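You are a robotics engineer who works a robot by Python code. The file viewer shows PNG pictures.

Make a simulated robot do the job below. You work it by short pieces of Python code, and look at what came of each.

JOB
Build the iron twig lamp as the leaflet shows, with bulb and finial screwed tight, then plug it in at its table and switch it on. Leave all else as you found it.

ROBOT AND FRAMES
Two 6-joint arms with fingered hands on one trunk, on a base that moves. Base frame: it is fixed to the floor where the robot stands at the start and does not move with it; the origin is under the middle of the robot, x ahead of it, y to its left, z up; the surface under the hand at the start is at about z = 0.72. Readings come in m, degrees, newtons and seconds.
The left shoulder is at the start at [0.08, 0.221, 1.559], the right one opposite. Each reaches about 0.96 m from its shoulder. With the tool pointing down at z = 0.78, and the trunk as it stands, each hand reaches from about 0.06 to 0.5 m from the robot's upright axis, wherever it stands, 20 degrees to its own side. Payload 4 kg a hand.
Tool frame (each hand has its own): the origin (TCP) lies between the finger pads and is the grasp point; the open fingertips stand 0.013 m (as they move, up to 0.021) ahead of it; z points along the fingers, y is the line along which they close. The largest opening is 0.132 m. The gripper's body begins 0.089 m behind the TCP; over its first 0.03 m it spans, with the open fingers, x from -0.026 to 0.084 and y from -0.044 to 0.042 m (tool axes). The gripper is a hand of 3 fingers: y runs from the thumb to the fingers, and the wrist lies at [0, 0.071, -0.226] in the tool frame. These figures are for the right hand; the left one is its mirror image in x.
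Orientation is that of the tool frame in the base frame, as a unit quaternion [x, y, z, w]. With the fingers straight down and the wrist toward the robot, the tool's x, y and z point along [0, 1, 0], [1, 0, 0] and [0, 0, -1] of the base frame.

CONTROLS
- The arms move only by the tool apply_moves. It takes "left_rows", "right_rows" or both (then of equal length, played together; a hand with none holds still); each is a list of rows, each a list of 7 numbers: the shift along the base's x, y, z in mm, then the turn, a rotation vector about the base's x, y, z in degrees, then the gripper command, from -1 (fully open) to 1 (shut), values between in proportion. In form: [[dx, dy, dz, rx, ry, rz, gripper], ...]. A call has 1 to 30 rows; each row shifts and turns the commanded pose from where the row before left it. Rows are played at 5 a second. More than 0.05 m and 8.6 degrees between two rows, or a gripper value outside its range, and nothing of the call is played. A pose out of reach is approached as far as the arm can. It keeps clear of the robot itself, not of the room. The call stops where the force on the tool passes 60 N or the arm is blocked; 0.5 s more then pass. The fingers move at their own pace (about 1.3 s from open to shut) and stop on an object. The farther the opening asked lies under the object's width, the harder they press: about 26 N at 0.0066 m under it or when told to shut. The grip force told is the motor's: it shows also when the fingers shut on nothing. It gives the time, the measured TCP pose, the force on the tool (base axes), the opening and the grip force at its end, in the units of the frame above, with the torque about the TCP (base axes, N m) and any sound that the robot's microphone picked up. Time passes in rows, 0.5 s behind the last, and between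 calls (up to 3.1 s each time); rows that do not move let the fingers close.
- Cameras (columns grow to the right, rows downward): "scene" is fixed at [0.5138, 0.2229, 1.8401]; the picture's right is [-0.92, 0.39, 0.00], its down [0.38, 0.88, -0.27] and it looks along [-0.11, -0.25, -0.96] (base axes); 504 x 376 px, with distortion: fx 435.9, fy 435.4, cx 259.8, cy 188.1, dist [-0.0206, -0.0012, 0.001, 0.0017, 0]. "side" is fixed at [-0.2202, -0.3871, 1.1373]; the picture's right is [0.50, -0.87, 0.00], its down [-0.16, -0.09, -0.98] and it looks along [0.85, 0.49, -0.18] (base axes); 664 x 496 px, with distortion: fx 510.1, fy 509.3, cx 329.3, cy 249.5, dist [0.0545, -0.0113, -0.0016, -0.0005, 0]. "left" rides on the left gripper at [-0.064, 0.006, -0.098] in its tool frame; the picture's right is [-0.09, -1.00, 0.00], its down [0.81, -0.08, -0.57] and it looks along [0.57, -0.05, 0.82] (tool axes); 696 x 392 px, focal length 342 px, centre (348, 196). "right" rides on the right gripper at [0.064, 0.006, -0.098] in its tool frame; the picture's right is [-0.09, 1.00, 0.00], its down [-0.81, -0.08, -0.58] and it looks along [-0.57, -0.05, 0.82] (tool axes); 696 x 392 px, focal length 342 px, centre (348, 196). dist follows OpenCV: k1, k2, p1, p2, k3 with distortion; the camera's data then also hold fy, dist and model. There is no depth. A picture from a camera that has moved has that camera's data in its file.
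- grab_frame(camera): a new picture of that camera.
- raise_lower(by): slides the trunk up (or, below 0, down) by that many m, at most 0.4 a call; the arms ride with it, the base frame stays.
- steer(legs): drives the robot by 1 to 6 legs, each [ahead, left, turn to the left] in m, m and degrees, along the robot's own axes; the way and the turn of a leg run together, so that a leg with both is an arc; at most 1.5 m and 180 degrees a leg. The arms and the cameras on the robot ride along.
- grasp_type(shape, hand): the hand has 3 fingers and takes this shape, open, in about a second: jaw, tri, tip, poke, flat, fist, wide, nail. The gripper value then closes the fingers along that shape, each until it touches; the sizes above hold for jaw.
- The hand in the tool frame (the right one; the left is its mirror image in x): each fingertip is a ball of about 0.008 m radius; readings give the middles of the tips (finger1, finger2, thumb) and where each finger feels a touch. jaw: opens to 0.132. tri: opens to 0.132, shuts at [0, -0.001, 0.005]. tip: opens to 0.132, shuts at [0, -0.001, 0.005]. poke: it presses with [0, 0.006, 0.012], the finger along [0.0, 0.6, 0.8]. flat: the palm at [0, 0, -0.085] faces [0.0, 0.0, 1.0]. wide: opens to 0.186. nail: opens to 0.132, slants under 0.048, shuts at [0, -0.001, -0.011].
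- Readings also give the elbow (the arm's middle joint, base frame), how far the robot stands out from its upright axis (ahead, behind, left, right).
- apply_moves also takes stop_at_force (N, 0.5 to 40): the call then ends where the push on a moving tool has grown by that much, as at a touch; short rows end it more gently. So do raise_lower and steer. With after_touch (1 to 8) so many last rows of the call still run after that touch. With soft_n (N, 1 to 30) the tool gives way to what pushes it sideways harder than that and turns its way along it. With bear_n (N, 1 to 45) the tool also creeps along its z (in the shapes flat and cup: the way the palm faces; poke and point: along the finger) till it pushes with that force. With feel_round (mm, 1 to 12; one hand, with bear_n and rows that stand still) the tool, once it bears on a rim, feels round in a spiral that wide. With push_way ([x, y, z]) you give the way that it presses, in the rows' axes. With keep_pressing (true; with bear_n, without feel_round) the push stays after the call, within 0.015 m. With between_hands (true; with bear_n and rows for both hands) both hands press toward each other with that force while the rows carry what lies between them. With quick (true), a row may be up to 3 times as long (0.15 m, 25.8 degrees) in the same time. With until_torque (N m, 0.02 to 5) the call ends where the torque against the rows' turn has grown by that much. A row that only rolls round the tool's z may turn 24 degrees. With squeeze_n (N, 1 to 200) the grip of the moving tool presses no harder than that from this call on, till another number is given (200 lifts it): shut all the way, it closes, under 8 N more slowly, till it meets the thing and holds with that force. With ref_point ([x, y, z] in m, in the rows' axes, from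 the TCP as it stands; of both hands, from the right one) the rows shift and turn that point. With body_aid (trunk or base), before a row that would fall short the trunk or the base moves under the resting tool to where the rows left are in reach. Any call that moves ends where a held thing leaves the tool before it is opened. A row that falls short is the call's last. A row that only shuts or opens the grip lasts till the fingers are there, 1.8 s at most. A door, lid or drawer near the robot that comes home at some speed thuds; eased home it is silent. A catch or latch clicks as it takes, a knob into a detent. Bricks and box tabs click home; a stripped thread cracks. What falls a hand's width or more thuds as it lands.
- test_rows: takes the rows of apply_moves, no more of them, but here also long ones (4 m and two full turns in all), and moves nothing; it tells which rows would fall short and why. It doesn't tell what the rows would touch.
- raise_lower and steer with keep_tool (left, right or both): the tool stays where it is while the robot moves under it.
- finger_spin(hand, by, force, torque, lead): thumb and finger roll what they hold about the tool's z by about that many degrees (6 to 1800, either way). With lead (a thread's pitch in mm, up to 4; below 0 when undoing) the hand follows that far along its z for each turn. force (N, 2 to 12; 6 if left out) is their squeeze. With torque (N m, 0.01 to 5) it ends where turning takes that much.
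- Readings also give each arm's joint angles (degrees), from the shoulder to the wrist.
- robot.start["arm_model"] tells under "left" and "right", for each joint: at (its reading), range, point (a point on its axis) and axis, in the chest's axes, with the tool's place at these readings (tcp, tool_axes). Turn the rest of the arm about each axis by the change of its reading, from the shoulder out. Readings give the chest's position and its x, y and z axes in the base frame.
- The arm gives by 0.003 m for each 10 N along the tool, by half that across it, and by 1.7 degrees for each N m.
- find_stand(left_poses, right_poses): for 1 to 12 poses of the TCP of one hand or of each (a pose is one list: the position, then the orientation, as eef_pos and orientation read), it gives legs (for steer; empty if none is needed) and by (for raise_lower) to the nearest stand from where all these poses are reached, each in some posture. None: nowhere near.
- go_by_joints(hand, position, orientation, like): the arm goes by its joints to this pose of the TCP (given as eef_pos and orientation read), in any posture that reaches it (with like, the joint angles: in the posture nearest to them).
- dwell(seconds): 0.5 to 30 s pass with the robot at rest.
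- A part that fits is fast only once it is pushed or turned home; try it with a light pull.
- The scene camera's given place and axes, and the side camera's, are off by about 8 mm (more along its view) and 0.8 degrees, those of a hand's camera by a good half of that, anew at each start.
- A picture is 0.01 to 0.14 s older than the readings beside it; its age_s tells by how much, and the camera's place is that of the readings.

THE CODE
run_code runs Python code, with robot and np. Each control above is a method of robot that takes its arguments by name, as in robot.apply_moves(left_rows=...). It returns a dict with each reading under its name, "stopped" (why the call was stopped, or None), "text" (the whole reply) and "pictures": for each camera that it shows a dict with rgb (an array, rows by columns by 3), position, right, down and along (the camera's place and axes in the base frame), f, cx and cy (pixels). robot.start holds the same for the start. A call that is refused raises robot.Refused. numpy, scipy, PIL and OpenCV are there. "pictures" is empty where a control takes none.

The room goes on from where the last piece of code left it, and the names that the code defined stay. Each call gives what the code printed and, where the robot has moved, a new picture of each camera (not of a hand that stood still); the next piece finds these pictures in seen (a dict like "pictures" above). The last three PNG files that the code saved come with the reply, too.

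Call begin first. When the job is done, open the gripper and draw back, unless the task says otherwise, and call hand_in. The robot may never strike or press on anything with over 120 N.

Request:
begin()

```text
The code runs in /workdir/runs/start0.
clock: 0.0
left_eef_pos: [0.5685, 0.3982, 0.9416]
left_orientation: [0.707, 0.708, 0.0, 0.0]
left_contact_force: [0.6, 0.8, -0.3]
left_torque: [-0.03, -0.03, 0.0]
left_width: 0.1319
left_grasp_force: 0.1
left_shape: jaw
left_fingertips: [[-0.0122, 0.0735, 0.005], [0.0112, 0.0749, 0.0053], [0.0, -0.0749, 0.0039]]
left_joint angles: [17.8, 37.6, 0.0, 39.2, -12.5, -114.8, -19.1]
left_elbow: [0.3252, 0.3021, 1.2834]
right_eef_pos: [0.6003, -0.2205, 0.9432]
right_orientation: [0.707, 0.707, -0.001, -0.001]
right_contact_force: [-0.1, 0.2, 0.2]
right_torque: [-0.02, 0.0, 0.0]
right_width: 0.1319
right_grasp_force: 0.0
right_shape: jaw
right_fingertips: [[0.012, 0.0739, 0.0056], [-0.0124, 0.0739, 0.005], [0.0005, -0.0744, 0.0034]]
right_joint angles: [0.0, 38.8, 0.0, 37.3, 0.0, -115.9, 0.0]
right_elbow: [0.3448, -0.2212, 1.2893]
trunk travel left (down, up): [-0.811, 0.029]
robot x, y, heading: [0.0008, -0.0011, -0.2]
stands out: [0.726, 0.29, 0.449, 0.292]
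chest position: [0.0065, 0.0012, 1.5586]
chest axes: [[1.0, 0.0, -0.0035], [0.0, 1.0, -0.0005], [0.0035, 0.0005, 1.0]]
at 0 s; pictures: scene, right, left, side
```

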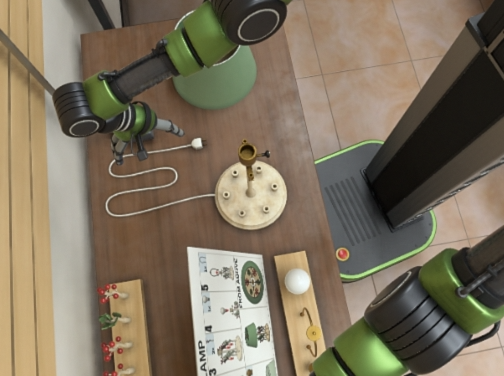

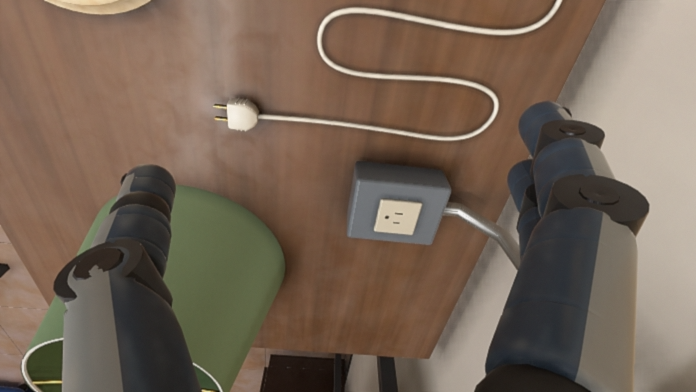

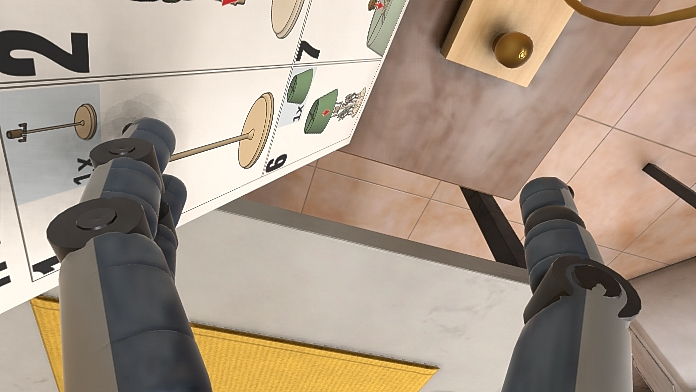

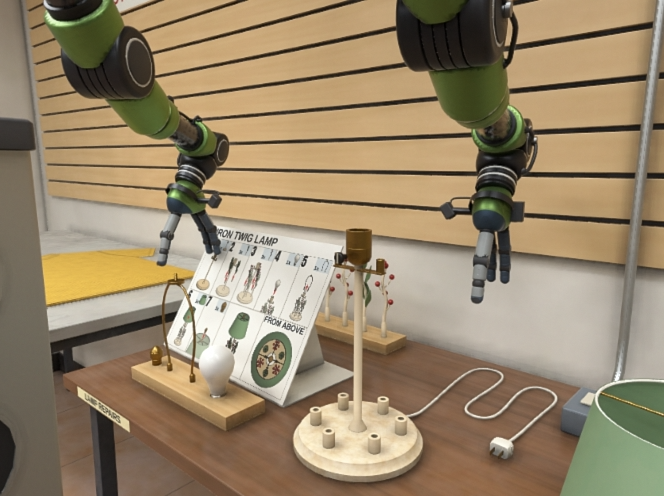

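```python
import numpy as np, cv2, os
from PIL import Image
print(robot.start.keys())
print(os.getcwd())
def save(img,name,scale=1,crop=None):
    a=img
    if crop is not None:
        x0,y0,x1,y1=crop
        a=a[y0:y1,x0:x1]
    im=Image.fromarray(np.ascontiguousarray(a).astype(np.uint8))
    if scale!=1:
        im=im.resize((int(im.width*scale),int(im.height*scale)),Image.LANCZOS)
    im.save(name)
P=robot.start['pictures']
for k,v in P.items():
    print(k,{kk:(vv if kk!='rgb' else vv.shape) for kk,vv in v.items()})
save(P['side']['rgb'],'a.png',3.5,(120,200,460,496))
save(P['scene']['rgb'],'b.png',3)
print(robot.start['arm_model'])
```

```text
dict_keys(['stopped', 'text', 'clock', 'left_eef_pos', 'left_orientation', 'left_contact_force', 'left_torque', 'left_width', 'left_grasp_force', 'left_shape', 'left_fingertips', 'left_joint angles', 'left_elbow', 'right_eef_pos', 'right_orientation', 'right_contact_force', 'right_torque', 'right_width', 'right_grasp_force', 'right_shape', 'right_fingertips', 'right_joint angles', 'right_elbow', 'trunk travel left (down, up)', 'robot x, y, heading', 'stands out', 'chest position', 'chest axes', 'pictures', 'arm_model'])
/workdir/runs/start0
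scene {'position': array([0.5138, 0.2229, 1.8401]), 'right': array([-0.9191,  0.394 ,  0.    ]), 'down': array([ 0.3788,  0.8837, -0.2749]), 'along': array([-0.1083, -0.2526, -0.9615]), 'f': 435.9, 'cx': 259.8, 'cy': 188.1, 'fy': 435.4, 'dist': array([-0.0206, -0.0012,  0.001 ,  0.0017,  0.    ]), 'model': 'radial', 'age_s': 0.037, 'rgb': (376, 504, 3)}
right {'position': array([ 0.604 , -0.1566,  1.0389]), 'right': array([ 0.9957, -0.0922, -0.0014]), 'down': array([-0.0747, -0.8146,  0.5753]), 'along': array([-0.0542, -0.5727, -0.818 ]), 'f': 342.4, 'cx': 348.0, 'cy': 196.0, 'age_s': 0.043, 'rgb': (392, 696, 3)}
left {'position': array([0.574 , 0.3351, 1.0414]), 'right': array([-0.9956, -0.0931,  0.0021]), 'down': array([-0.075 ,  0.8144,  0.5754]), 'along': array([-0.0553,  0.5727, -0.8178]), 'f': 342.4, 'cx': 348.0, 'cy': 196.0, 'age_s': 0.024, 'rgb': (392, 696, 3)}
side {'position': array([-0.2202, -0.3871,  1.1373]), 'right': array([ 0.4955, -0.8686,  0.    ]), 'down': array([-0.1561, -0.0891, -0.9837]), 'along': array([ 0.8545,  0.4874, -0.1797]), 'f': 510.1, 'cx': 329.3, 'cy': 249.5, 'fy': 509.3, 'dist': array([ 0.0545, -0.0113, -0.0016, -0.0005,  0.    ]), 'model': 'radial', 'age_s': 0.04, 'rgb': (496, 664, 3)}
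{'left': {'at': [17.76, 37.63, 0.0, 39.22, -12.46, -114.83, -19.1], 'range': [[-107.0, 107.0], [-66.0, 124.0], [0.0, 0.0], [2.0, 147.0], [-164.0, 164.0], [-115.0, 115.0], [-172.0, 172.0]], 'point': [[0.0742, 0.22, 0.1041], [0.0746, 0.2201, 0.0005], [0.1403, 0.2411, -0.0883], [0.3222, 0.2992, -0.2724], [0.4157, 0.3291, -0.3339], [0.6315, 0.3982, -0.386], [0.5869, 0.3982, -0.4399]], 'axis': [[-0.0035, -0.0005, 1.0], [0.305, -0.9524, 0.0006], [0.0, 0.0, 0.0], [0.305, -0.9524, 0.0006], [-0.9282, -0.2971, 0.2241], [0.2518, -0.9448, -0.2096], [0.6384, -0.0006, 0.7697]], 'slides': [False, False, False, False, False, False, False], 'tcp': [0.5621, 0.3984, -0.612], 'tool_axes': [[0.0001, 1.0, 0.0007], [1.0, -0.0001, 0.0057], [0.0057, 0.0007, -1.0]]}, 'right': {'at': [0.0, 38.76, 0.0, 37.29, 0.0, -115.91, 0.0], 'range': [[-107.0, 107.0], [-66.0, 124.0], [0.0, 0.0], [2.0, 147.0], [-164.0, 164.0], [-115.0, 115.0], [-172.0, 172.0]], 'point': [[0.0742, -0.2217, 0.1039], [0.0746, -0.2216, 0.0003], [0.1453, -0.2216, -0.0872], [0.3399, -0.2215, -0.2674], [0.4371, -0.2214, -0.3303], [0.663, -0.2214, -0.3856], [0.6184, -0.2214, -0.4395]], 'axis': [[0.0035, 0.0005, -1.0], [0.0, -1.0, -0.0005], [0.0, 0.0, 0.0], [0.0, -1.0, -0.0005], [0.9713, 0.0001, -0.2377], [0.0, -1.0, -0.0004], [-0.6383, 0.0003, -0.7698]], 'slides': [False, False, False, False, False, False, False], 'tcp': [0.5936, -0.2213, -0.6116], 'tool_axes': [[0.0, 1.0, 0.0004], [1.0, 0.0, 0.0058], [0.0058, 0.0004, -1.0]]}}
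at 0 s; pictures: a.png, b.png
```

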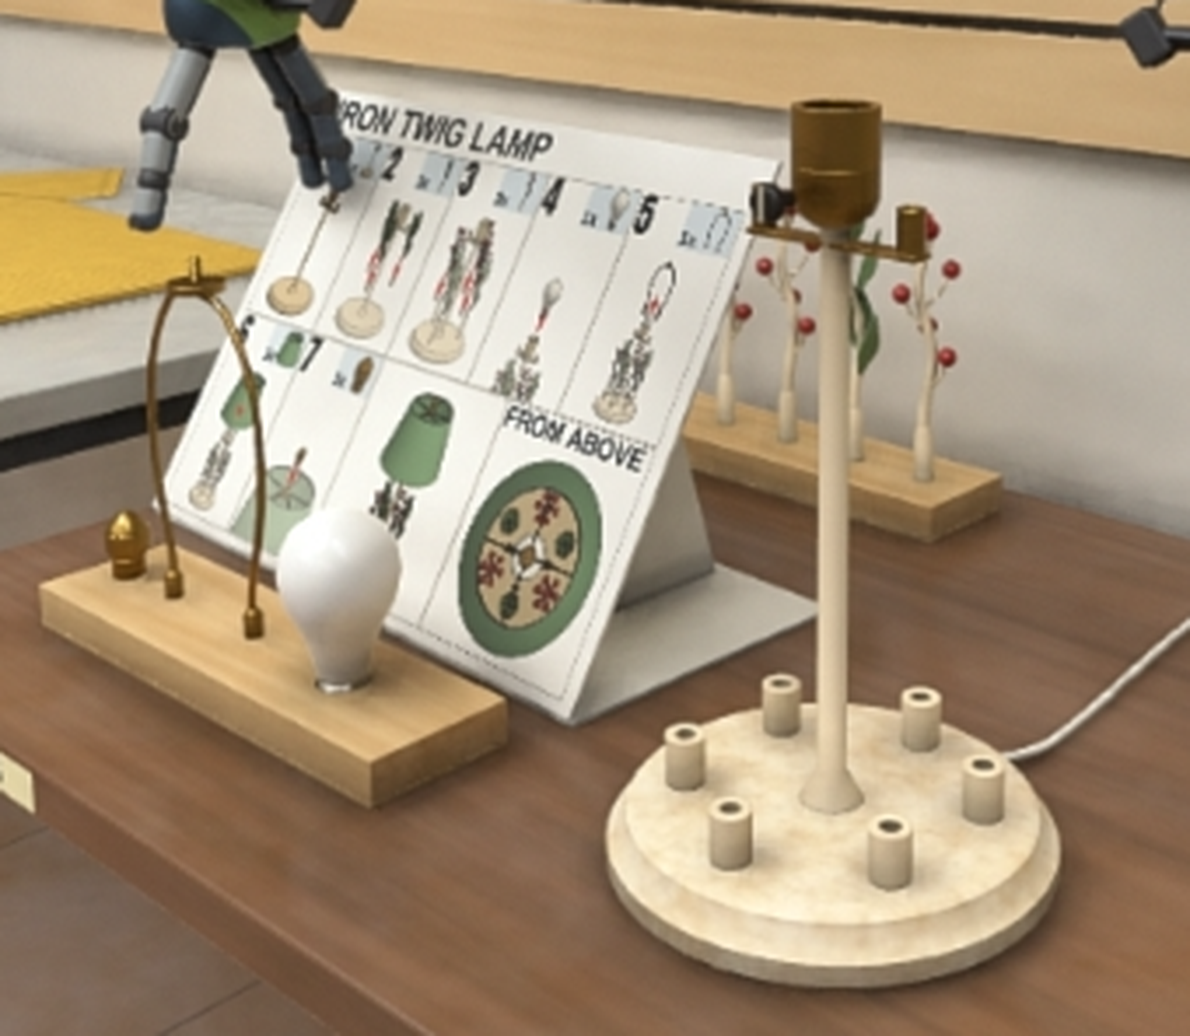

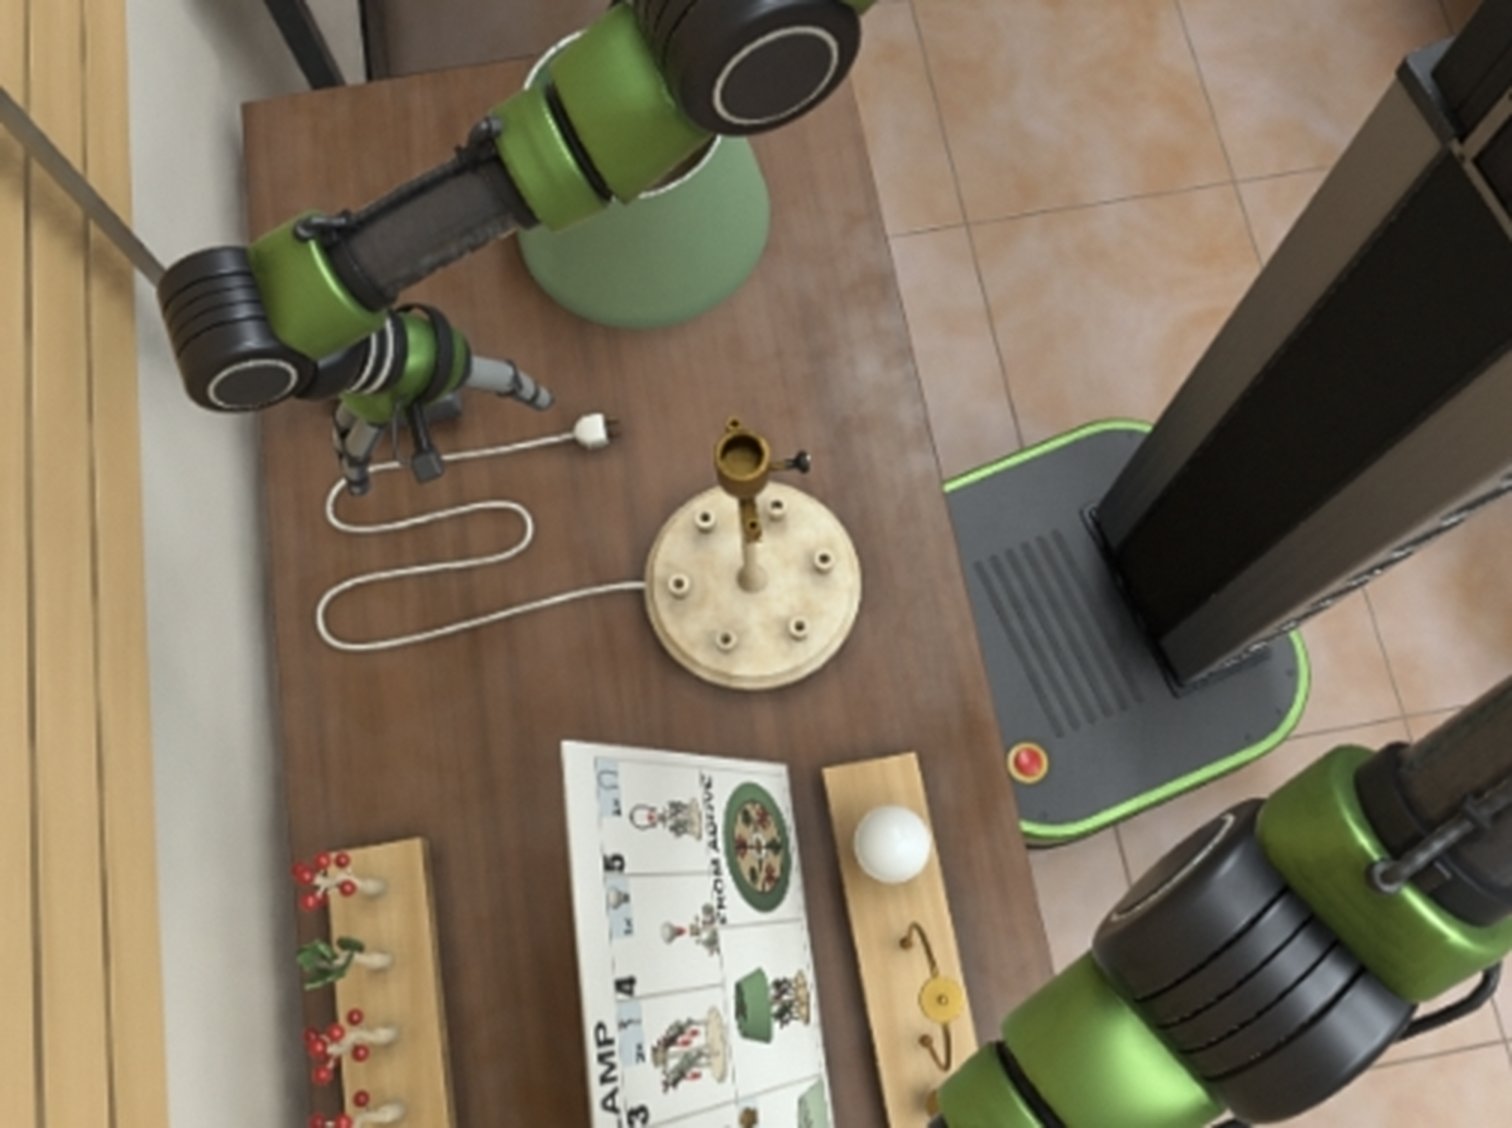

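```python
from scipy.spatial.transform import Rotation as Rot
np.set_printoptions(precision=4,suppress=True,linewidth=150)
def camR(c): return np.array([c['right'],c['down'],c['along']],float)
def camK(c): return np.array([[c['f'],0,c['cx']],[0,c.get('fy',c['f']),c['cy']],[0,0,1.]])
def ray(c,uv):
    d=c.get('dist',None)
    if d is not None:
        p=cv2.undistortPoints(np.array([[uv]],float),camK(c),np.array(d,float))[0,0]
    else:
        p=np.array([(uv[0]-c['cx'])/c['f'],(uv[1]-c['cy'])/c['f']])
    v=camR(c).T@np.array([p[0],p[1],1.])
    return np.array(c['position'],float),v/np.linalg.norm(v)
def proj(c,P):
    P=np.atleast_2d(np.array(P,float))
    q=(P-np.array(c['position']))@camR(c).T
    d=c.get('dist',None)
    if d is None: d=np.zeros(5)
    uv,_=cv2.projectPoints(q,np.zeros(3),np.zeros(3),camK(c),np.array(d,float))
    return uv[:,0,:].squeeze()
def onz(c,uv,z):
    o,v=ray(c,uv); return o+v*(z-o[2])/v[2]
def tri(*obs):
    A=np.zeros((3,3));b=np.zeros(3)
    rs=[ray(c,uv) for c,uv in obs]
    for o,v in rs:
        M=np.eye(3)-np.outer(v,v);A+=M;b+=M@o
    p=np.linalg.solve(A,b)
    return p,[round(float(np.linalg.norm(np.cross(p-o,v))),4) for o,v in rs]
S0=P['scene'];D0=P['side']
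def sd(u,v): return (120+u/3.5,200+v/3.5)
def sc(u,v): return (u/3,v/3)
print('socket top',tri((S0,sc(742,455)),(D0,sd(836,104))))
print('stem foot',tri((S0,sc(752,577)),(D0,sd(832,795))))
print('bulb',tri((S0,sc(892,843)),(D0,sd(339,570))))
print('harp top',tri((S0,sc(941,999)),(D0,sd(195,260))))
print('plug',tri((S0,sc(592,430)),(D0,(501,447))))
print('leaflet tr',tri((S0,sc(563,741)),(D0,sd(782,160))))
print('leaflet br',tri((S0,sc(787,765)),(D0,sd(568,720))))
print('knob',tri((S0,sc(802,461)),(D0,sd(765,200))))
print('twig1 foot',tri((S0,sc(377,886)),(D0,sd(924,480))))
for n,uv in dict(corner=(243,103),e1=(858,95),e2=(1052,975),w=(300,1000)).items():
    print(n,onz(S0,sc(*uv),0.72))
print('shade',onz(S0,sc(643,215),0.72))
```

```text
socket top (array([ 0.4172, -0.069 ,  1.0352]), [0.0022, 0.0022])
stem foot (array([ 0.4175, -0.0692,  0.7343]), [0.0031, 0.0031])
bulb (array([0.4042, 0.1915, 0.7879]), [0.0005, 0.0005])
harp top (array([0.4298, 0.3025, 0.9258]), [0.0014, 0.0014])
plug (array([ 0.4966, -0.2613,  0.7191]), [0.0035, 0.0035])
leaflet tr (array([0.5969, 0.0502, 0.9749]), [0.0011, 0.0011])
leaflet br (array([0.4527, 0.0925, 0.712 ]), [0.002, 0.002])
knob (array([ 0.3769, -0.0597,  1.0021]), [0.0012, 0.0012])
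twig1 foot (array([0.8043, 0.0544, 0.7314]), [0.0005, 0.0005])
corner [ 0.6919 -0.725   0.72  ]
e1 [ 0.124  -0.4884  0.72  ]
e2 [0.3206 0.3381 0.72  ]
w [0.8944 0.1147 0.72  ]
shade [ 0.3704 -0.4469  0.72  ]
at 0 s; pictures: none, as the robot has not moved
```

```python
from scipy.optimize import least_squares
ST=dict(robot.start)
GR={'left':-1.0,'right':-1.0}
AM=robot.start['arm_model']
def upd(r):
    global ST
    for k,v in r.items():
        if k!='pictures': ST[k]=v
    return r
def pos(h): return np.array(ST[h+'_eef_pos'],float)
def ori(h): return Rot.from_quat(ST[h+'_orientation']).as_matrix()
def quat(R): return Rot.from_matrix(R).as_quat().tolist()
def unit(v): v=np.array(v,float); return v/np.linalg.norm(v)
def Rax(ax,deg): return Rot.from_rotvec(unit(ax)*np.radians(deg)).as_matrix()
def Rz(d): return Rax([0,0,1],d)
def rows_to(p0,R0,p1,R1,g,step=0.03,astep=6,nmin=1):
    d=(np.array(p1)-p0); rv=Rot.from_matrix(R1@R0.T).as_rotvec(degrees=True)
    n=int(max(nmin,np.ceil(np.linalg.norm(d)/step),np.ceil(np.linalg.norm(rv)/astep)))
    return [[*(d*1000/n),*(rv/n),g] for _ in range(n)]
def brief(r,h):
    print(h,'pos',np.array(r[h+'_eef_pos']),'F',r[h+'_contact_force'],'T',r[h+'_torque'],'w',r[h+'_width'],'gf',r[h+'_grasp_force'],'q',r[h+'_joint angles'],'stopped:',r['stopped'])
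def play(h,rows,quiet=False,**kw):
    r=None
    for i in range(0,len(rows),30):
        r=upd(robot.apply_moves(**{h+'_rows':[[float(x) for x in row] for row in rows[i:i+30]]},**kw))
        GR[h]=rows[min(i+29,len(rows)-1)][6]
        if r['stopped']: break
    if not quiet: brief(r,h)
    return r
def mv(h,p=None,R=None,g=None,step=0.03,astep=6,nmin=1,quiet=False,**kw):
    p=pos(h) if p is None else np.array(p,float)
    R=ori(h) if R is None else R
    g=GR[h] if g is None else g
    return play(h,rows_to(pos(h),ori(h),p,R,g,step,astep,nmin),quiet=quiet,**kw)
def test(h,way):
    p,R=pos(h),ori(h);rows=[]
    for p1,R1 in way:
        rows+=rows_to(p,R,p1,R1,GR[h],0.08,15); p,R=np.array(p1),R1
    r=robot.test_rows(**{h+'_rows':[[float(x) for x in row] for row in rows]})
    return r['text']
def fk(h,q,chest=None,full=False):
    m=AM[h]
    R=np.eye(3);t=np.zeros(3);pts=[]
    for i in range(7):
        pt=np.array(m['point'][i]);pts.append(R@pt+t)
        if i==2: continue
        Ri=Rax(m['axis'][i],q[i]-m['at'][i])
        t=R@(pt-Ri@pt)+t; R=R@Ri
    p=R@np.array(m['tcp'])+t; Rt=R@np.array(m['tool_axes']).T
    cp,cR=chest if chest is not None else (np.array(ST['chest position']),np.array(ST['chest axes']).T)
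    if full: return cR@p+cp,cR@Rt,np.array([cR@x+cp for x in pts])
    return cR@p+cp,cR@Rt
print(fk('left',ST['left_joint angles'],full=True))
def ik(h,p,R,chest=None,q0=None,n=12,seed=0):
    m=AM[h];idx=[0,1,3,4,5,6]
    lo=np.array([m['range'][i][0] for i in idx]);hi=np.array([m['range'][i][1] for i in idx])
    rng=np.random.default_rng(seed);sols=[]
    def full(x): return [x[0],x[1],0,x[2],x[3],x[4],x[5]]
    def f(x):
        pp,RR=fk(h,full(x),chest)
        return np.r_[(pp-p)*1000,Rot.from_matrix(RR@R.T).as_rotvec()*200]
    starts=[np.clip(np.array(q0 if q0 is not None else ST[h+'_joint angles'])[idx],lo+.1,hi-.1)]+[lo+(hi-lo)*rng.random(6) for _ in range(n)]
    for s in starts:
        o=least_squares(f,s,bounds=(lo,hi),max_nfev=40)
        if o.cost<2 and not any(np.abs(o.x-np.array(x)[idx]).max()<3 for x in sols): sols.append(np.round(full(o.x),1).tolist())
    return sols
# horizontal side grasp orientation: heading az (deg), pitch down el (deg), camera on top
def side(h,az,el=0):
    z=np.array([np.cos(np.radians(el))*np.cos(np.radians(az)),np.cos(np.radians(el))*np.sin(np.radians(az)),-np.sin(np.radians(el))])
    l=np.array([-np.sin(np.radians(az)),np.cos(np.radians(az)),0])
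    y=l if h=='left' else -l
    return np.c_[np.cross(y,z),y,z]
R1=side('left',-15,5)
for p in [(0.42,0.33,1.05),(0.40,0.25,1.05)]:
    print(ik('left',np.array(p),R1))
print(test('left',[((0.54,0.40,1.1),ori('left')),((0.42,0.33,1.05),R1)]))
```

```text
(array([0.566 , 0.3997, 0.9441]), array([[-0.0003,  1.    ,  0.0017],
       [ 1.    ,  0.0003,  0.0007],
       [ 0.0007,  0.0017, -1.    ]]), array([[0.0811, 0.2213, 1.6623],
       [0.0811, 0.2213, 1.5587],
       [0.1464, 0.2423, 1.4697],
       [0.3276, 0.3004, 1.2848],
       [0.4208, 0.3303, 1.2229],
       [0.6363, 0.3995, 1.1698],
       [0.5915, 0.3995, 1.1161]]))
[[59.2, -13.5, 0.0, 90.2, 80.1, -112.6, -12.9], [59.2, -13.4, 0.0, 90.2, -99.9, 112.6, 167.1]]
[[52.3, -24.6, 0.0, 98.3, 81.2, -105.5, -14.8], [52.2, -24.6, 0.0, 98.3, -98.8, 105.5, 165.2]]
left hand would fall short: row 1, 2, 3, 4, 5, 6, 7, 8, 9, 10, 11 (row 1: joint 5 at its end (1 is at the shoulder); short by 0.05 m and 0.0 degrees; another posture of the arm reaches the last pose; with body_aid the robot looks for a place from which the rows are in reach)
left fingertips at the last pose, as now bent (base frame): [[0.443, 0.4, 1.063], [0.441, 0.4, 1.039], [0.403, 0.257, 1.051]]
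at 0 s; pictures: scene, side
```

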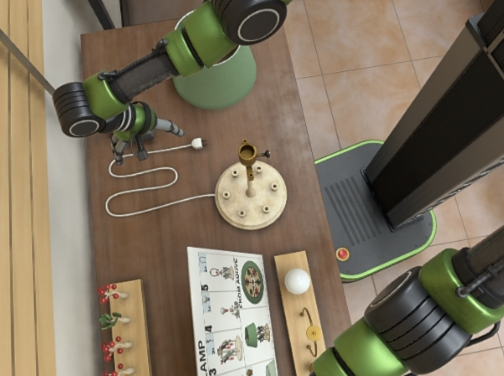

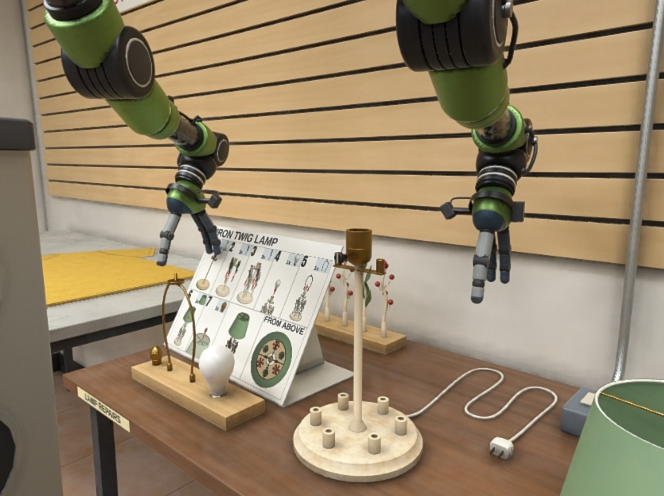

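```python
def chest_now(): return (np.array(ST['chest position']),np.array(ST['chest axes']).T)
def _sang(ax,a,b):
    a=a-ax*(a@ax);b=b-ax*(b@ax)
    return np.degrees(np.arctan2(ax@np.cross(a,b),a@b))
def wrap(a): return (a+180)%360-180
KM={}
for h in ('left','right'):
    m=AM[h];A=[unit(a) if np.linalg.norm(a)>0 else None for a in m['axis']];Pn=np.array(m['point'])
    Rt=Rot.from_matrix(np.array(m['tool_axes']).T).as_matrix()
    KM[h]=dict(A=A,P=Pn,Rt=Rt,w=Rt.T@(Pn[5]-np.array(m['tcp'])),at=np.array(m['at']),rng=np.array(m['range']))
def aik(h,p,R,chest=None):
    k=KM[h];A=k['A'];Pn=k['P'];at=k['at']
    cp,cR=chest if chest is not None else chest_now()
    Rc=cR.T@R; W=cR.T@(np.array(p)-cp)+Rc@k['w']
    S=Pn[1];out=[]
    for flip in (1,):
        d1=_sang(A[0],Pn[5]-S,flip*(W-S))
        R1=Rax(A[0],d1); Wl=R1.T@(W-S)
        u=Pn[3]-S;f=Pn[5]-Pn[3];lu=np.linalg.norm(u);lf=np.linalg.norm(f);D=np.linalg.norm(Wl)
        c=(D*D-lu*lu-lf*lf)/(2*lu*lf)
        if abs(c)>1: return []
        d4=np.degrees(np.arccos(c))-_sang(A[3],u,f)
        R4=Rax(A[3],d4)
        d2=_sang(A[1],u+R4@f,Wl)
        Ra=R1@Rax(A[1],d2)@R4
        M=Ra.T@Rc@k['Rt'].T
        a7=M@A[6]
        s5=np.sign(_sang(A[5],A[4],A[6])*at[5])
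        e=A[4] if abs(abs(_sang(A[5],A[4],A[6]))-abs(at[5]))<5 else -A[4]
        sg=1
        if abs(abs(_sang(A[5],A[4],A[6]))-abs(at[5]))>5: sg=-1
        q6a=np.degrees(np.arccos(np.clip(sg*A[4]@a7,-1,1)))
        for q6 in (-q6a,q6a):
            R6=Rax(A[5],q6-at[5])
            d5=_sang(A[4],R6@A[6],a7)
            R7=(Rax(A[4],d5)@R6).T@M
            d7=Rot.from_matrix(R7).as_rotvec(degrees=True)@A[6]
            q=np.array([wrap(at[0]+d1),wrap(at[1]+d2),0,at[3]+d4,wrap(at[4]+d5),q6,wrap(at[6]+d7)])
            out.append(q)
    return out
def margin(h,q):
    r=KM[h]['rng'];idx=[0,1,3,4,5,6]
    return float(np.min(np.minimum(q-r[:,0],r[:,1]-q)[idx]))
def best(h,p,R,chest=None,q0=None):
    s=aik(h,p,R,chest)
    if not s: return None,-99
    if q0 is None: q=max(s,key=lambda q:margin(h,q))
    else: q=min(s,key=lambda q:np.abs(q-q0).sum())
    return q,margin(h,q)
def chk(h,way,chest=None,p=None,R=None,q=None,verbose=True):
    p=pos(h) if p is None else np.array(p);R=ori(h) if R is None else R
    q=np.array(ST[h+'_joint angles']) if q is None else q
    worst=999
    for p1,R1 in way:
        p1=np.array(p1,float);rv=Rot.from_matrix(R1@R.T).as_rotvec();mm=999;jump=0
        n=int(max(3,np.linalg.norm(p1-p)/0.02,np.degrees(np.linalg.norm(rv))/4))
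        for t in np.linspace(0,1,n+1)[1:]:
            qq,mg=best(h,p+(p1-p)*t,Rot.from_rotvec(rv*t).as_matrix()@R,chest,q)
            mm=min(mm,mg)
            if qq is not None: jump=max(jump,np.abs(qq-q).max());q=qq
        if verbose: print('  ->',p1,'q',np.round(q),'min margin %.0f'%mm,'jump %.0f'%jump)
        worst=min(worst,mm if jump<40 else -jump);p,R=p1,R1
    return worst
for h in ('left','right'):
    print(aik(h,pos(h),ori(h)))
print(aik('left',np.array((0.42,0.33,1.05)),side('left',-15,5)))
print(aik('right',np.array((0.42,-0.33,1.05)),side('right',15,5)))
Ra=Rax([0,1,0],-30)@ori('left')
chk('left',[((0.57,0.40,1.08),Ra),((0.50,0.33,1.12),side('left',-15,30)),((0.45,0.30,1.08),side('left',-15,15))])
```

```text
[array([  17.5963,   38.6891,    0.    ,   36.7719,  -12.1952, -113.6447,  -18.5364]), array([ 17.5963,  38.6891,   0.    ,  36.7719, 167.8061, 113.6447, 161.4633])]
[array([   0.0112,   40.3061,    0.    ,   34.0596,   -0.003 , -114.5231,   -0.0134]), array([  0.0112,  40.3061,   0.    ,  34.0596, 179.9962, 114.5231, 179.9868])]
[array([  59.2138,  -13.4531,    0.    ,   90.161 ,   80.0482, -112.6138,  -12.8878]), array([ 59.2138, -13.4531,   0.    ,  90.161 , -99.9506, 112.6138, 167.1118])]
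[array([  59.3084,  -13.3377,    0.    ,   90.0695,   80.0396, -112.71  ,  -12.8865]), array([ 59.3084, -13.3377,   0.    ,  90.0695, -99.9612, 112.71  , 167.1137])]
  -> [0.57 0.4  1.08] q [  22.   17.    0.   97.   -4. -123.  -24.] min margin -8 jump 13
  -> [0.5  0.33 1.12] q [  42.   -6.    0.  111.   70. -106.   30.] min margin -11 jump 4
  -> [0.45 0.3  1.08] q [  49.  -17.    0.  105.   78. -104.    5.] min margin 10 jump 9
at 0 s; pictures: none, as the robot has not moved
```

```python
def down(h,az,tilt=0):
    # fingers down, camera on the robot side, looking toward heading az; tilt>0 swings the fingers forward
    f=np.array([np.cos(np.radians(az)),np.sin(np.radians(az)),0]);z=np.array([0,0,-1.])
    x=f if h=='left' else -f
    R=np.c_[x,np.cross(z,x),z]
    return Rax(np.cross(z,f),tilt)@R
CAMOFF={}
for h in ('left','right'):
    c=P[h];R=ori(h)
    CAMOFF[h]=(R.T@(np.array(c['position'])-pos(h)),camR(c)@R)
    print(CAMOFF[h])
def cam_at(h,p,R):
    o,M=CAMOFF[h];C=M@R.T
    return dict(position=np.array(p)+R@o,right=C[0],down=C[1],along=C[2],f=342.4,cx=348.,cy=196.)
chk('left',[((0.55,0.40,0.99),down('left',45)),((0.53,0.38,1.10),down('left',-14)),((0.50,0.29,1.08),down('left',-14,15))])
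chk('right',[((0.58,-0.25,0.99),down('right',-45)),((0.58,-0.25,1.12),down('right',0))])
c=cam_at('left',(0.50,0.29,1.08),down('left',-14,15))
print(c)
print(proj(c,[(0.597,0.05,0.975),(0.4527,0.0925,0.712),(0.71,0.44,0.975),(0.565,0.48,0.712)]))
```

```text
(array([-0.0631,  0.0054, -0.0998]), array([[-0.0917, -0.9957, -0.0021],
       [ 0.8145, -0.0738, -0.5754],
       [ 0.5728, -0.0545,  0.8178]]))
(array([ 0.0639,  0.0034, -0.0957]), array([[-0.0922,  0.9957, -0.0014],
       [-0.8146, -0.0763, -0.5751],
       [-0.5727, -0.0519,  0.8182]]))
  -> [0.55 0.4  0.99] q [  14.   25.    0.   69.  -36. -112.  -67.] min margin -1 jump 5
  -> [0.53 0.38 1.1 ] q [  12.   13.    0.  105.  -36.  -96. -127.] min margin 4 jump 5
  -> [0.5  0.29 1.08] q [   2.   -3.    0.  118.  -34.  -89. -109.] min margin 20 jump 5
  -> [ 0.58 -0.25  0.99] q [  -2.   27.    0.   64.  -30. -120.  -51.] min margin -6 jump 5
  -> [ 0.58 -0.25  1.12] q [  -5.   22.    0.   94.  -44. -113. -105.] min margin -5 jump 5
{'position': array([0.4145, 0.3057, 1.1601]), 'right': array([ 0.1544,  0.9877, -0.0217]), 'down': array([ 0.6367, -0.0826,  0.7666]), 'along': array([ 0.7554, -0.1322, -0.6417]), 'f': 342.4, 'cx': 348.0, 'cy': 196.0}
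[[  88.1605  190.6748]
 [ 154.2321 -103.6253]
 [ 540.4647  233.174 ]
 [ 533.6757  -41.2527]]
at 0 s; pictures: none, as the robot has not moved
```

```python
way=[((0.54,0.40,0.955),down('left',50)),((0.52,0.38,1.0),down('left',-14)),((0.47,0.31,1.06),down('left',-14,0))]
w=chk('left',way)
play('left',[[0,0,0,0,0,0,0.7]]*2)
for p,R in way:
    r=mv('left',p,R)
r=play('left',[[0,0,0,0,0,0,-1]]*2)
c=r['pictures']['left']
save(c['rgb'][::-1,::-1],'a.png',2.2)
```

```text
-> [0.54  0.4   0.955] q [  15.   25.    0.   63.  -34. -110.  -60.] min margin 0 jump 4
  -> [0.52 0.38 1.  ] q [  12.    8.    0.   94.  -36.  -83. -118.] min margin 6 jump 4
  -> [0.47 0.31 1.06] q [   3.    1.    0.  113.  -38.  -98. -118.] min margin 17 jump 4
left pos [0.5673 0.397  0.9429] F [0.6, 0.8, 0.3] T [-0.01, -0.02, 0.0] w 0.0212 gf 0.0 q [17.8, 37.0, 0.0, 40.5, -12.5, -115.6, -19.3] stopped: None
left pos [0.5383 0.4006 0.9573] F [-0.2, 0.5, 0.4] T [-0.01, 0.03, 0.03] w 0.0213 gf 0.1 q [14.7, 23.7, 0.0, 64.9, -34.2, -110.4, -60.8] stopped: None
left pos [0.5208 0.379  0.9985] F [0.2, -0.1, -0.3] T [0.02, 0.03, -0.01] w 0.0213 gf 0.2 q [12.2, 7.4, 0.0, 94.7, -35.5, -82.9, -117.7] stopped: None
left pos [0.4705 0.3119 1.0595] F [0.1, 0.4, 0.6] T [0.02, 0.0, 0.04] w 0.0213 gf 0.0 q [3.5, 0.9, 0.0, 112.8, -38.1, -97.8, -118.3] stopped: None
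left pos [0.4707 0.3118 1.0594] F [0.4, -0.1, -0.1] T [-0.01, 0.0, 0.01] w 0.1313 gf 0.1 q [3.4, 0.9, 0.0, 112.8, -38.1, -97.8, -118.3] stopped: None
Traceback (most recent call last):
  File "code6", line 8, in <module>
    c=r['pictures']['left']
      ~~~~~~~~~~~~~^^^^^^^^
KeyError: 'left'
at 12 s; pictures: scene, left, side
```

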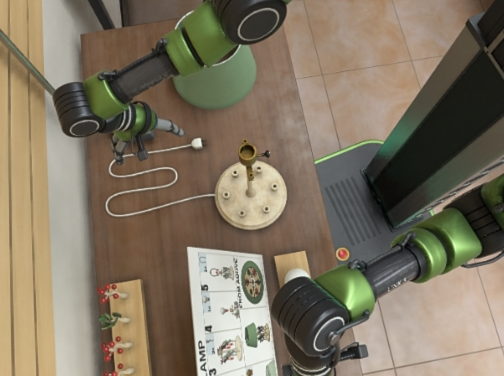

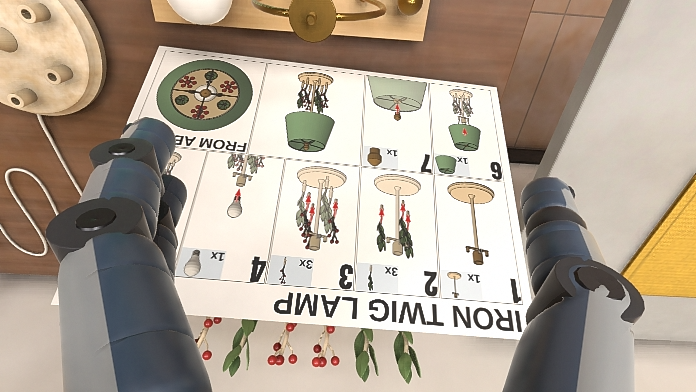

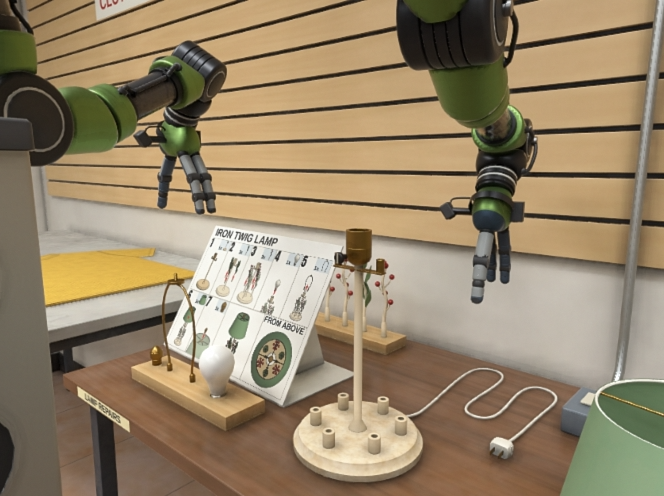

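```python
c=seen['left'];L1=dict(c)
save(c['rgb'][::-1,::-1],'a.png',3.5,(150,0,580,360))
r=robot.grab_frame(camera='left')
print(r.keys(), r['pictures'].keys(), r['text'][:300])
def grab(cam):
    r=robot.grab_frame(camera=cam)
    return r['pictures'][cam]
```

```text
dict_keys(['stopped', 'text', 'taken', 'pictures']) dict_keys(['left']) taken
at 12 s; pictures: a.png
```

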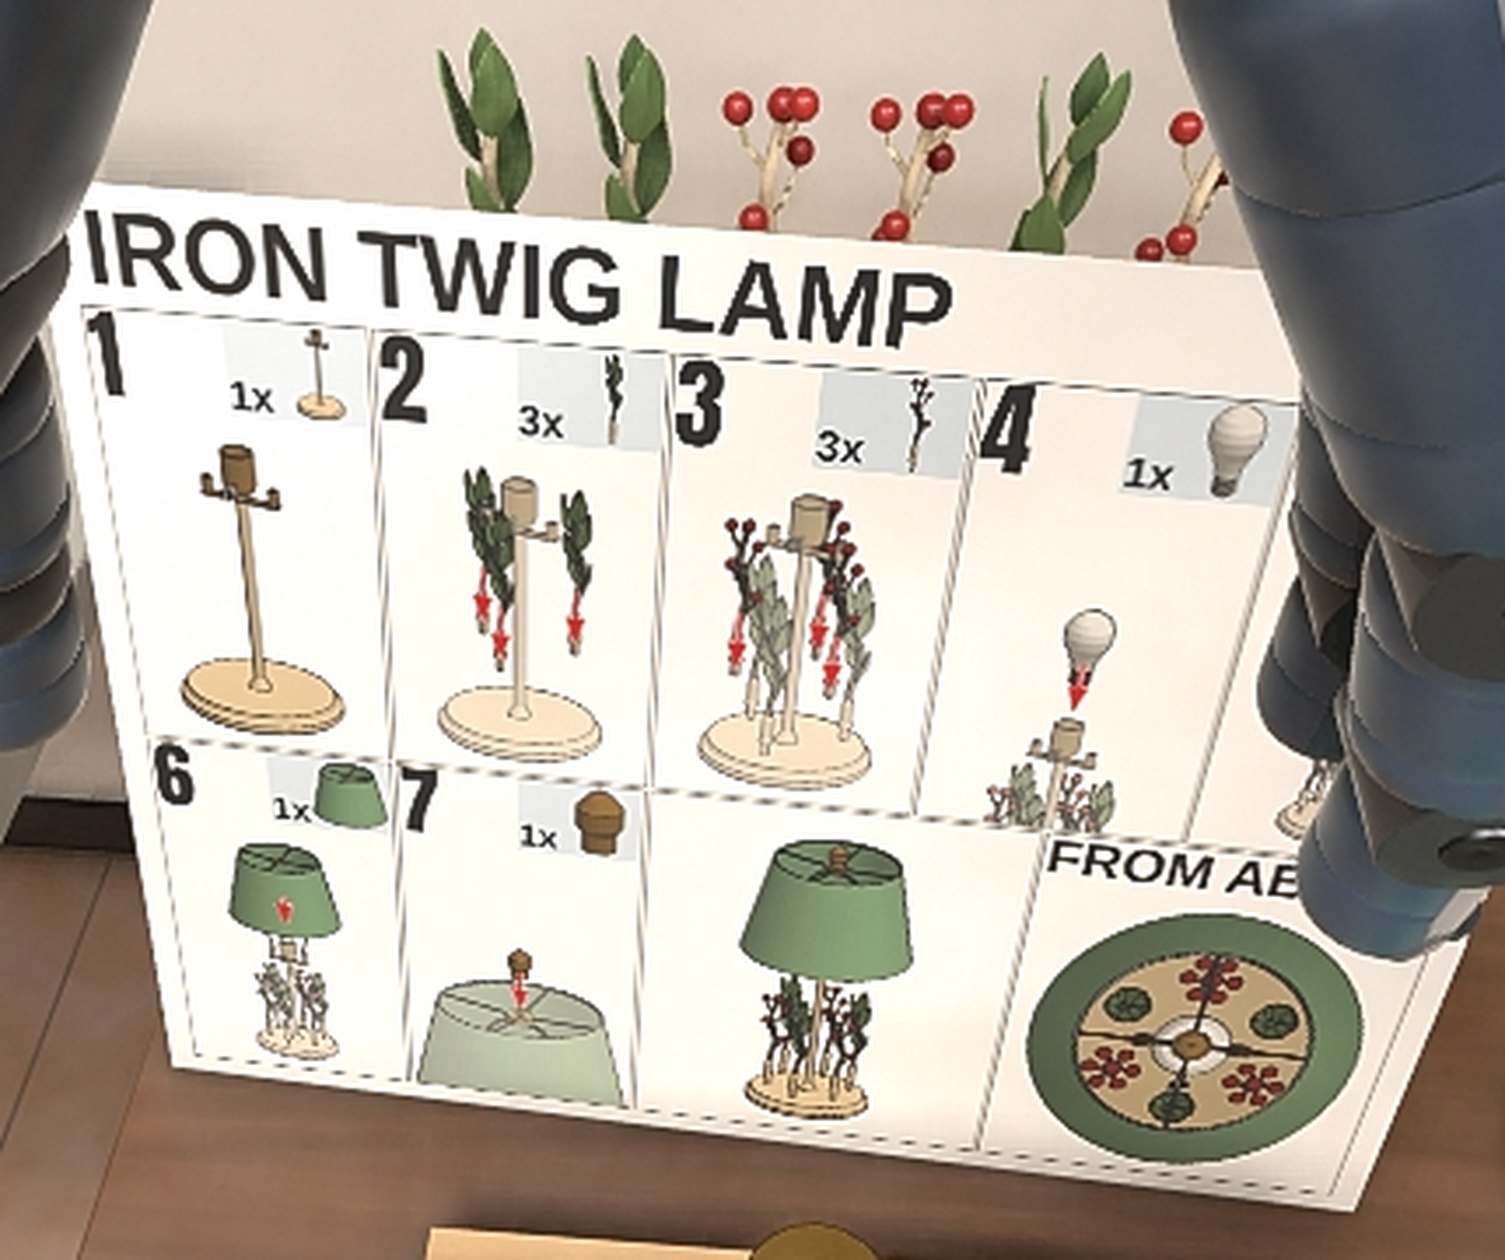

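```python
way=[((0.48,0.19,1.03),down('left',-14,-5)),((0.47,0.16,0.93),down('left',-14,-5))]
chk('left',way)
# leaflet plane
A_=np.array([0.597,0.050,0.975]);B_=np.array([0.4527,0.0925,0.712])
print(onz(L1,(52,303),0.975),onz(L1,(159,46),0.715),onz(L1,(497,87),0.715),onz(L1,(527,339),0.975))
r=mv('left',*way[0])
c=grab('left');L2=c
save(c['rgb'][::-1,::-1],'a.png',2.2)
```

```text
-> [0.48 0.19 1.03] q [ -15.    6.    0.  101.  -42. -107. -104.] min margin 8 jump 3
  -> [0.47 0.16 0.93] q [-19.   5.   0.  85. -40. -97. -90.] min margin 10 jump 4
[0.6044 0.0396 0.975 ] [0.458  0.0808 0.715 ] [0.5705 0.4904 0.715 ] [0.7158 0.441  0.975 ]
left pos [0.481  0.1877 1.0297] F [0.5, 0.0, 0.0] T [-0.01, -0.02, 0.0] w 0.1313 gf 0.0 q [-15.0, 5.4, 0.0, 102.1, -42.6, -107.3, -104.0] stopped: None
at 13 s; pictures: scene, left, side, a.png
```

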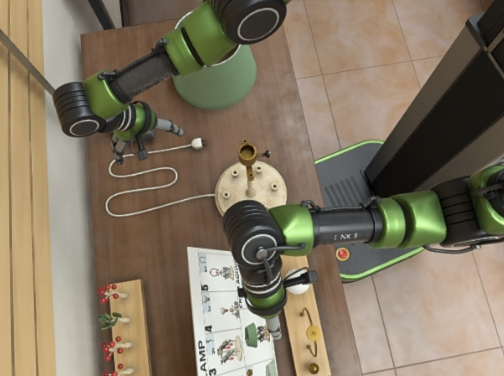

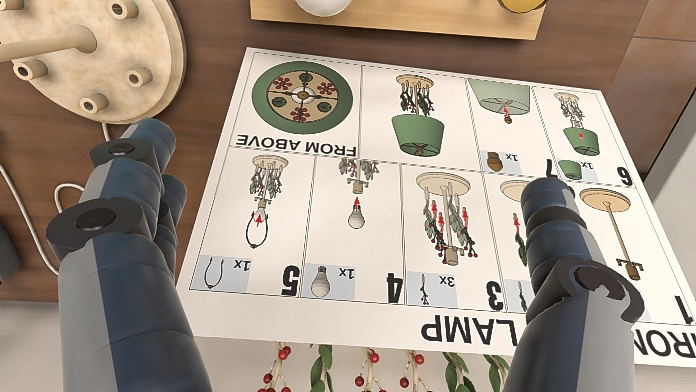

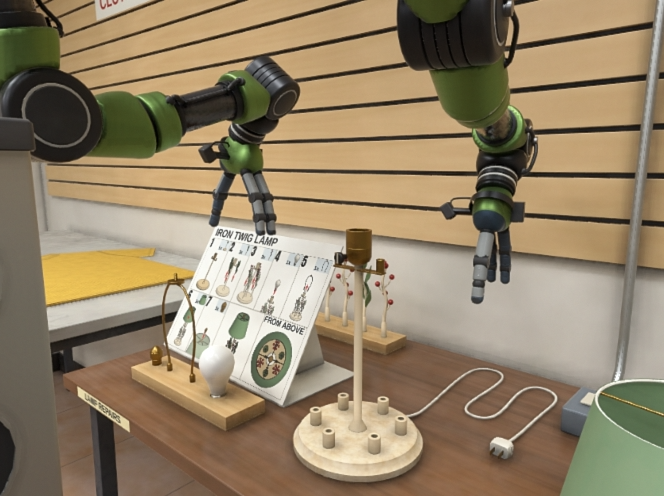

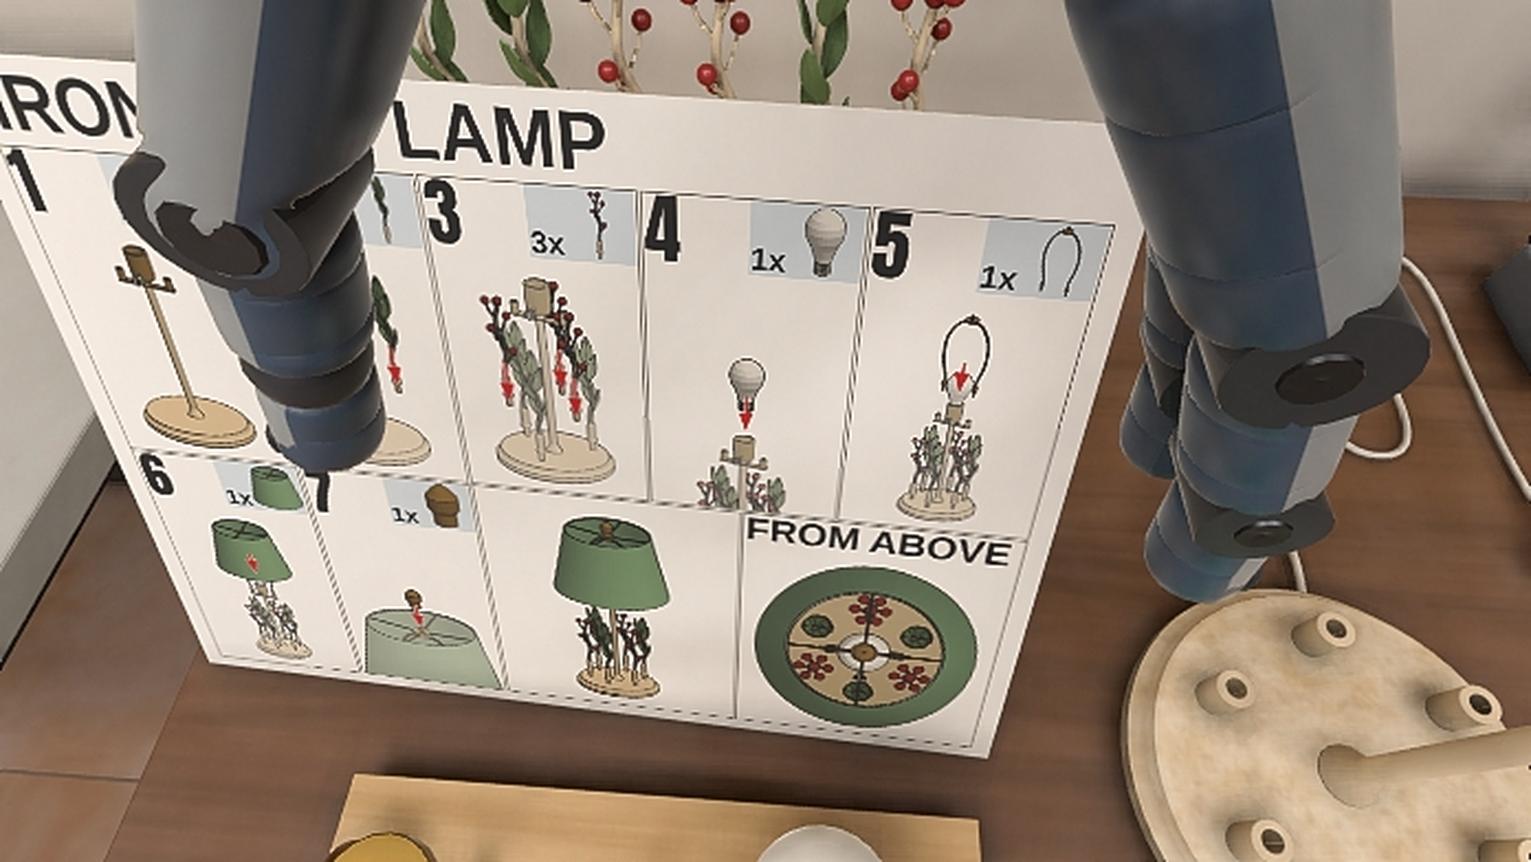

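```python
way=[((0.475,0.14,0.90),down('left',-14,-5))]
chk('left',way)
r=mv('left',*way[0])
c=grab('left');L3=c
save(c['rgb'][::-1,::-1],'a.png',2.2)
uv=proj(c,[(0.505,0.125,0.775)]);print(uv)
u,v=int(696-uv[0]),int(392-uv[1])
save(c['rgb'][::-1,::-1],'b.png',6,(max(u-100,0),max(v-80,0),u+100,v+80))
```

```text
-> [0.475 0.14  0.9  ] q [-21.   8.   0.  77. -39. -94. -85.] min margin 10 jump 5
left pos [0.4737 0.143  0.901 ] F [0.4, -0.1, 0.3] T [0.03, -0.02, -0.02] w 0.1313 gf 0.1 q [-21.0, 6.9, 0.0, 78.9, -38.9, -94.9, -85.1] stopped: None
[330.1816 144.4456]
at 15 s; pictures: scene, left, side, a.png, b.png
```

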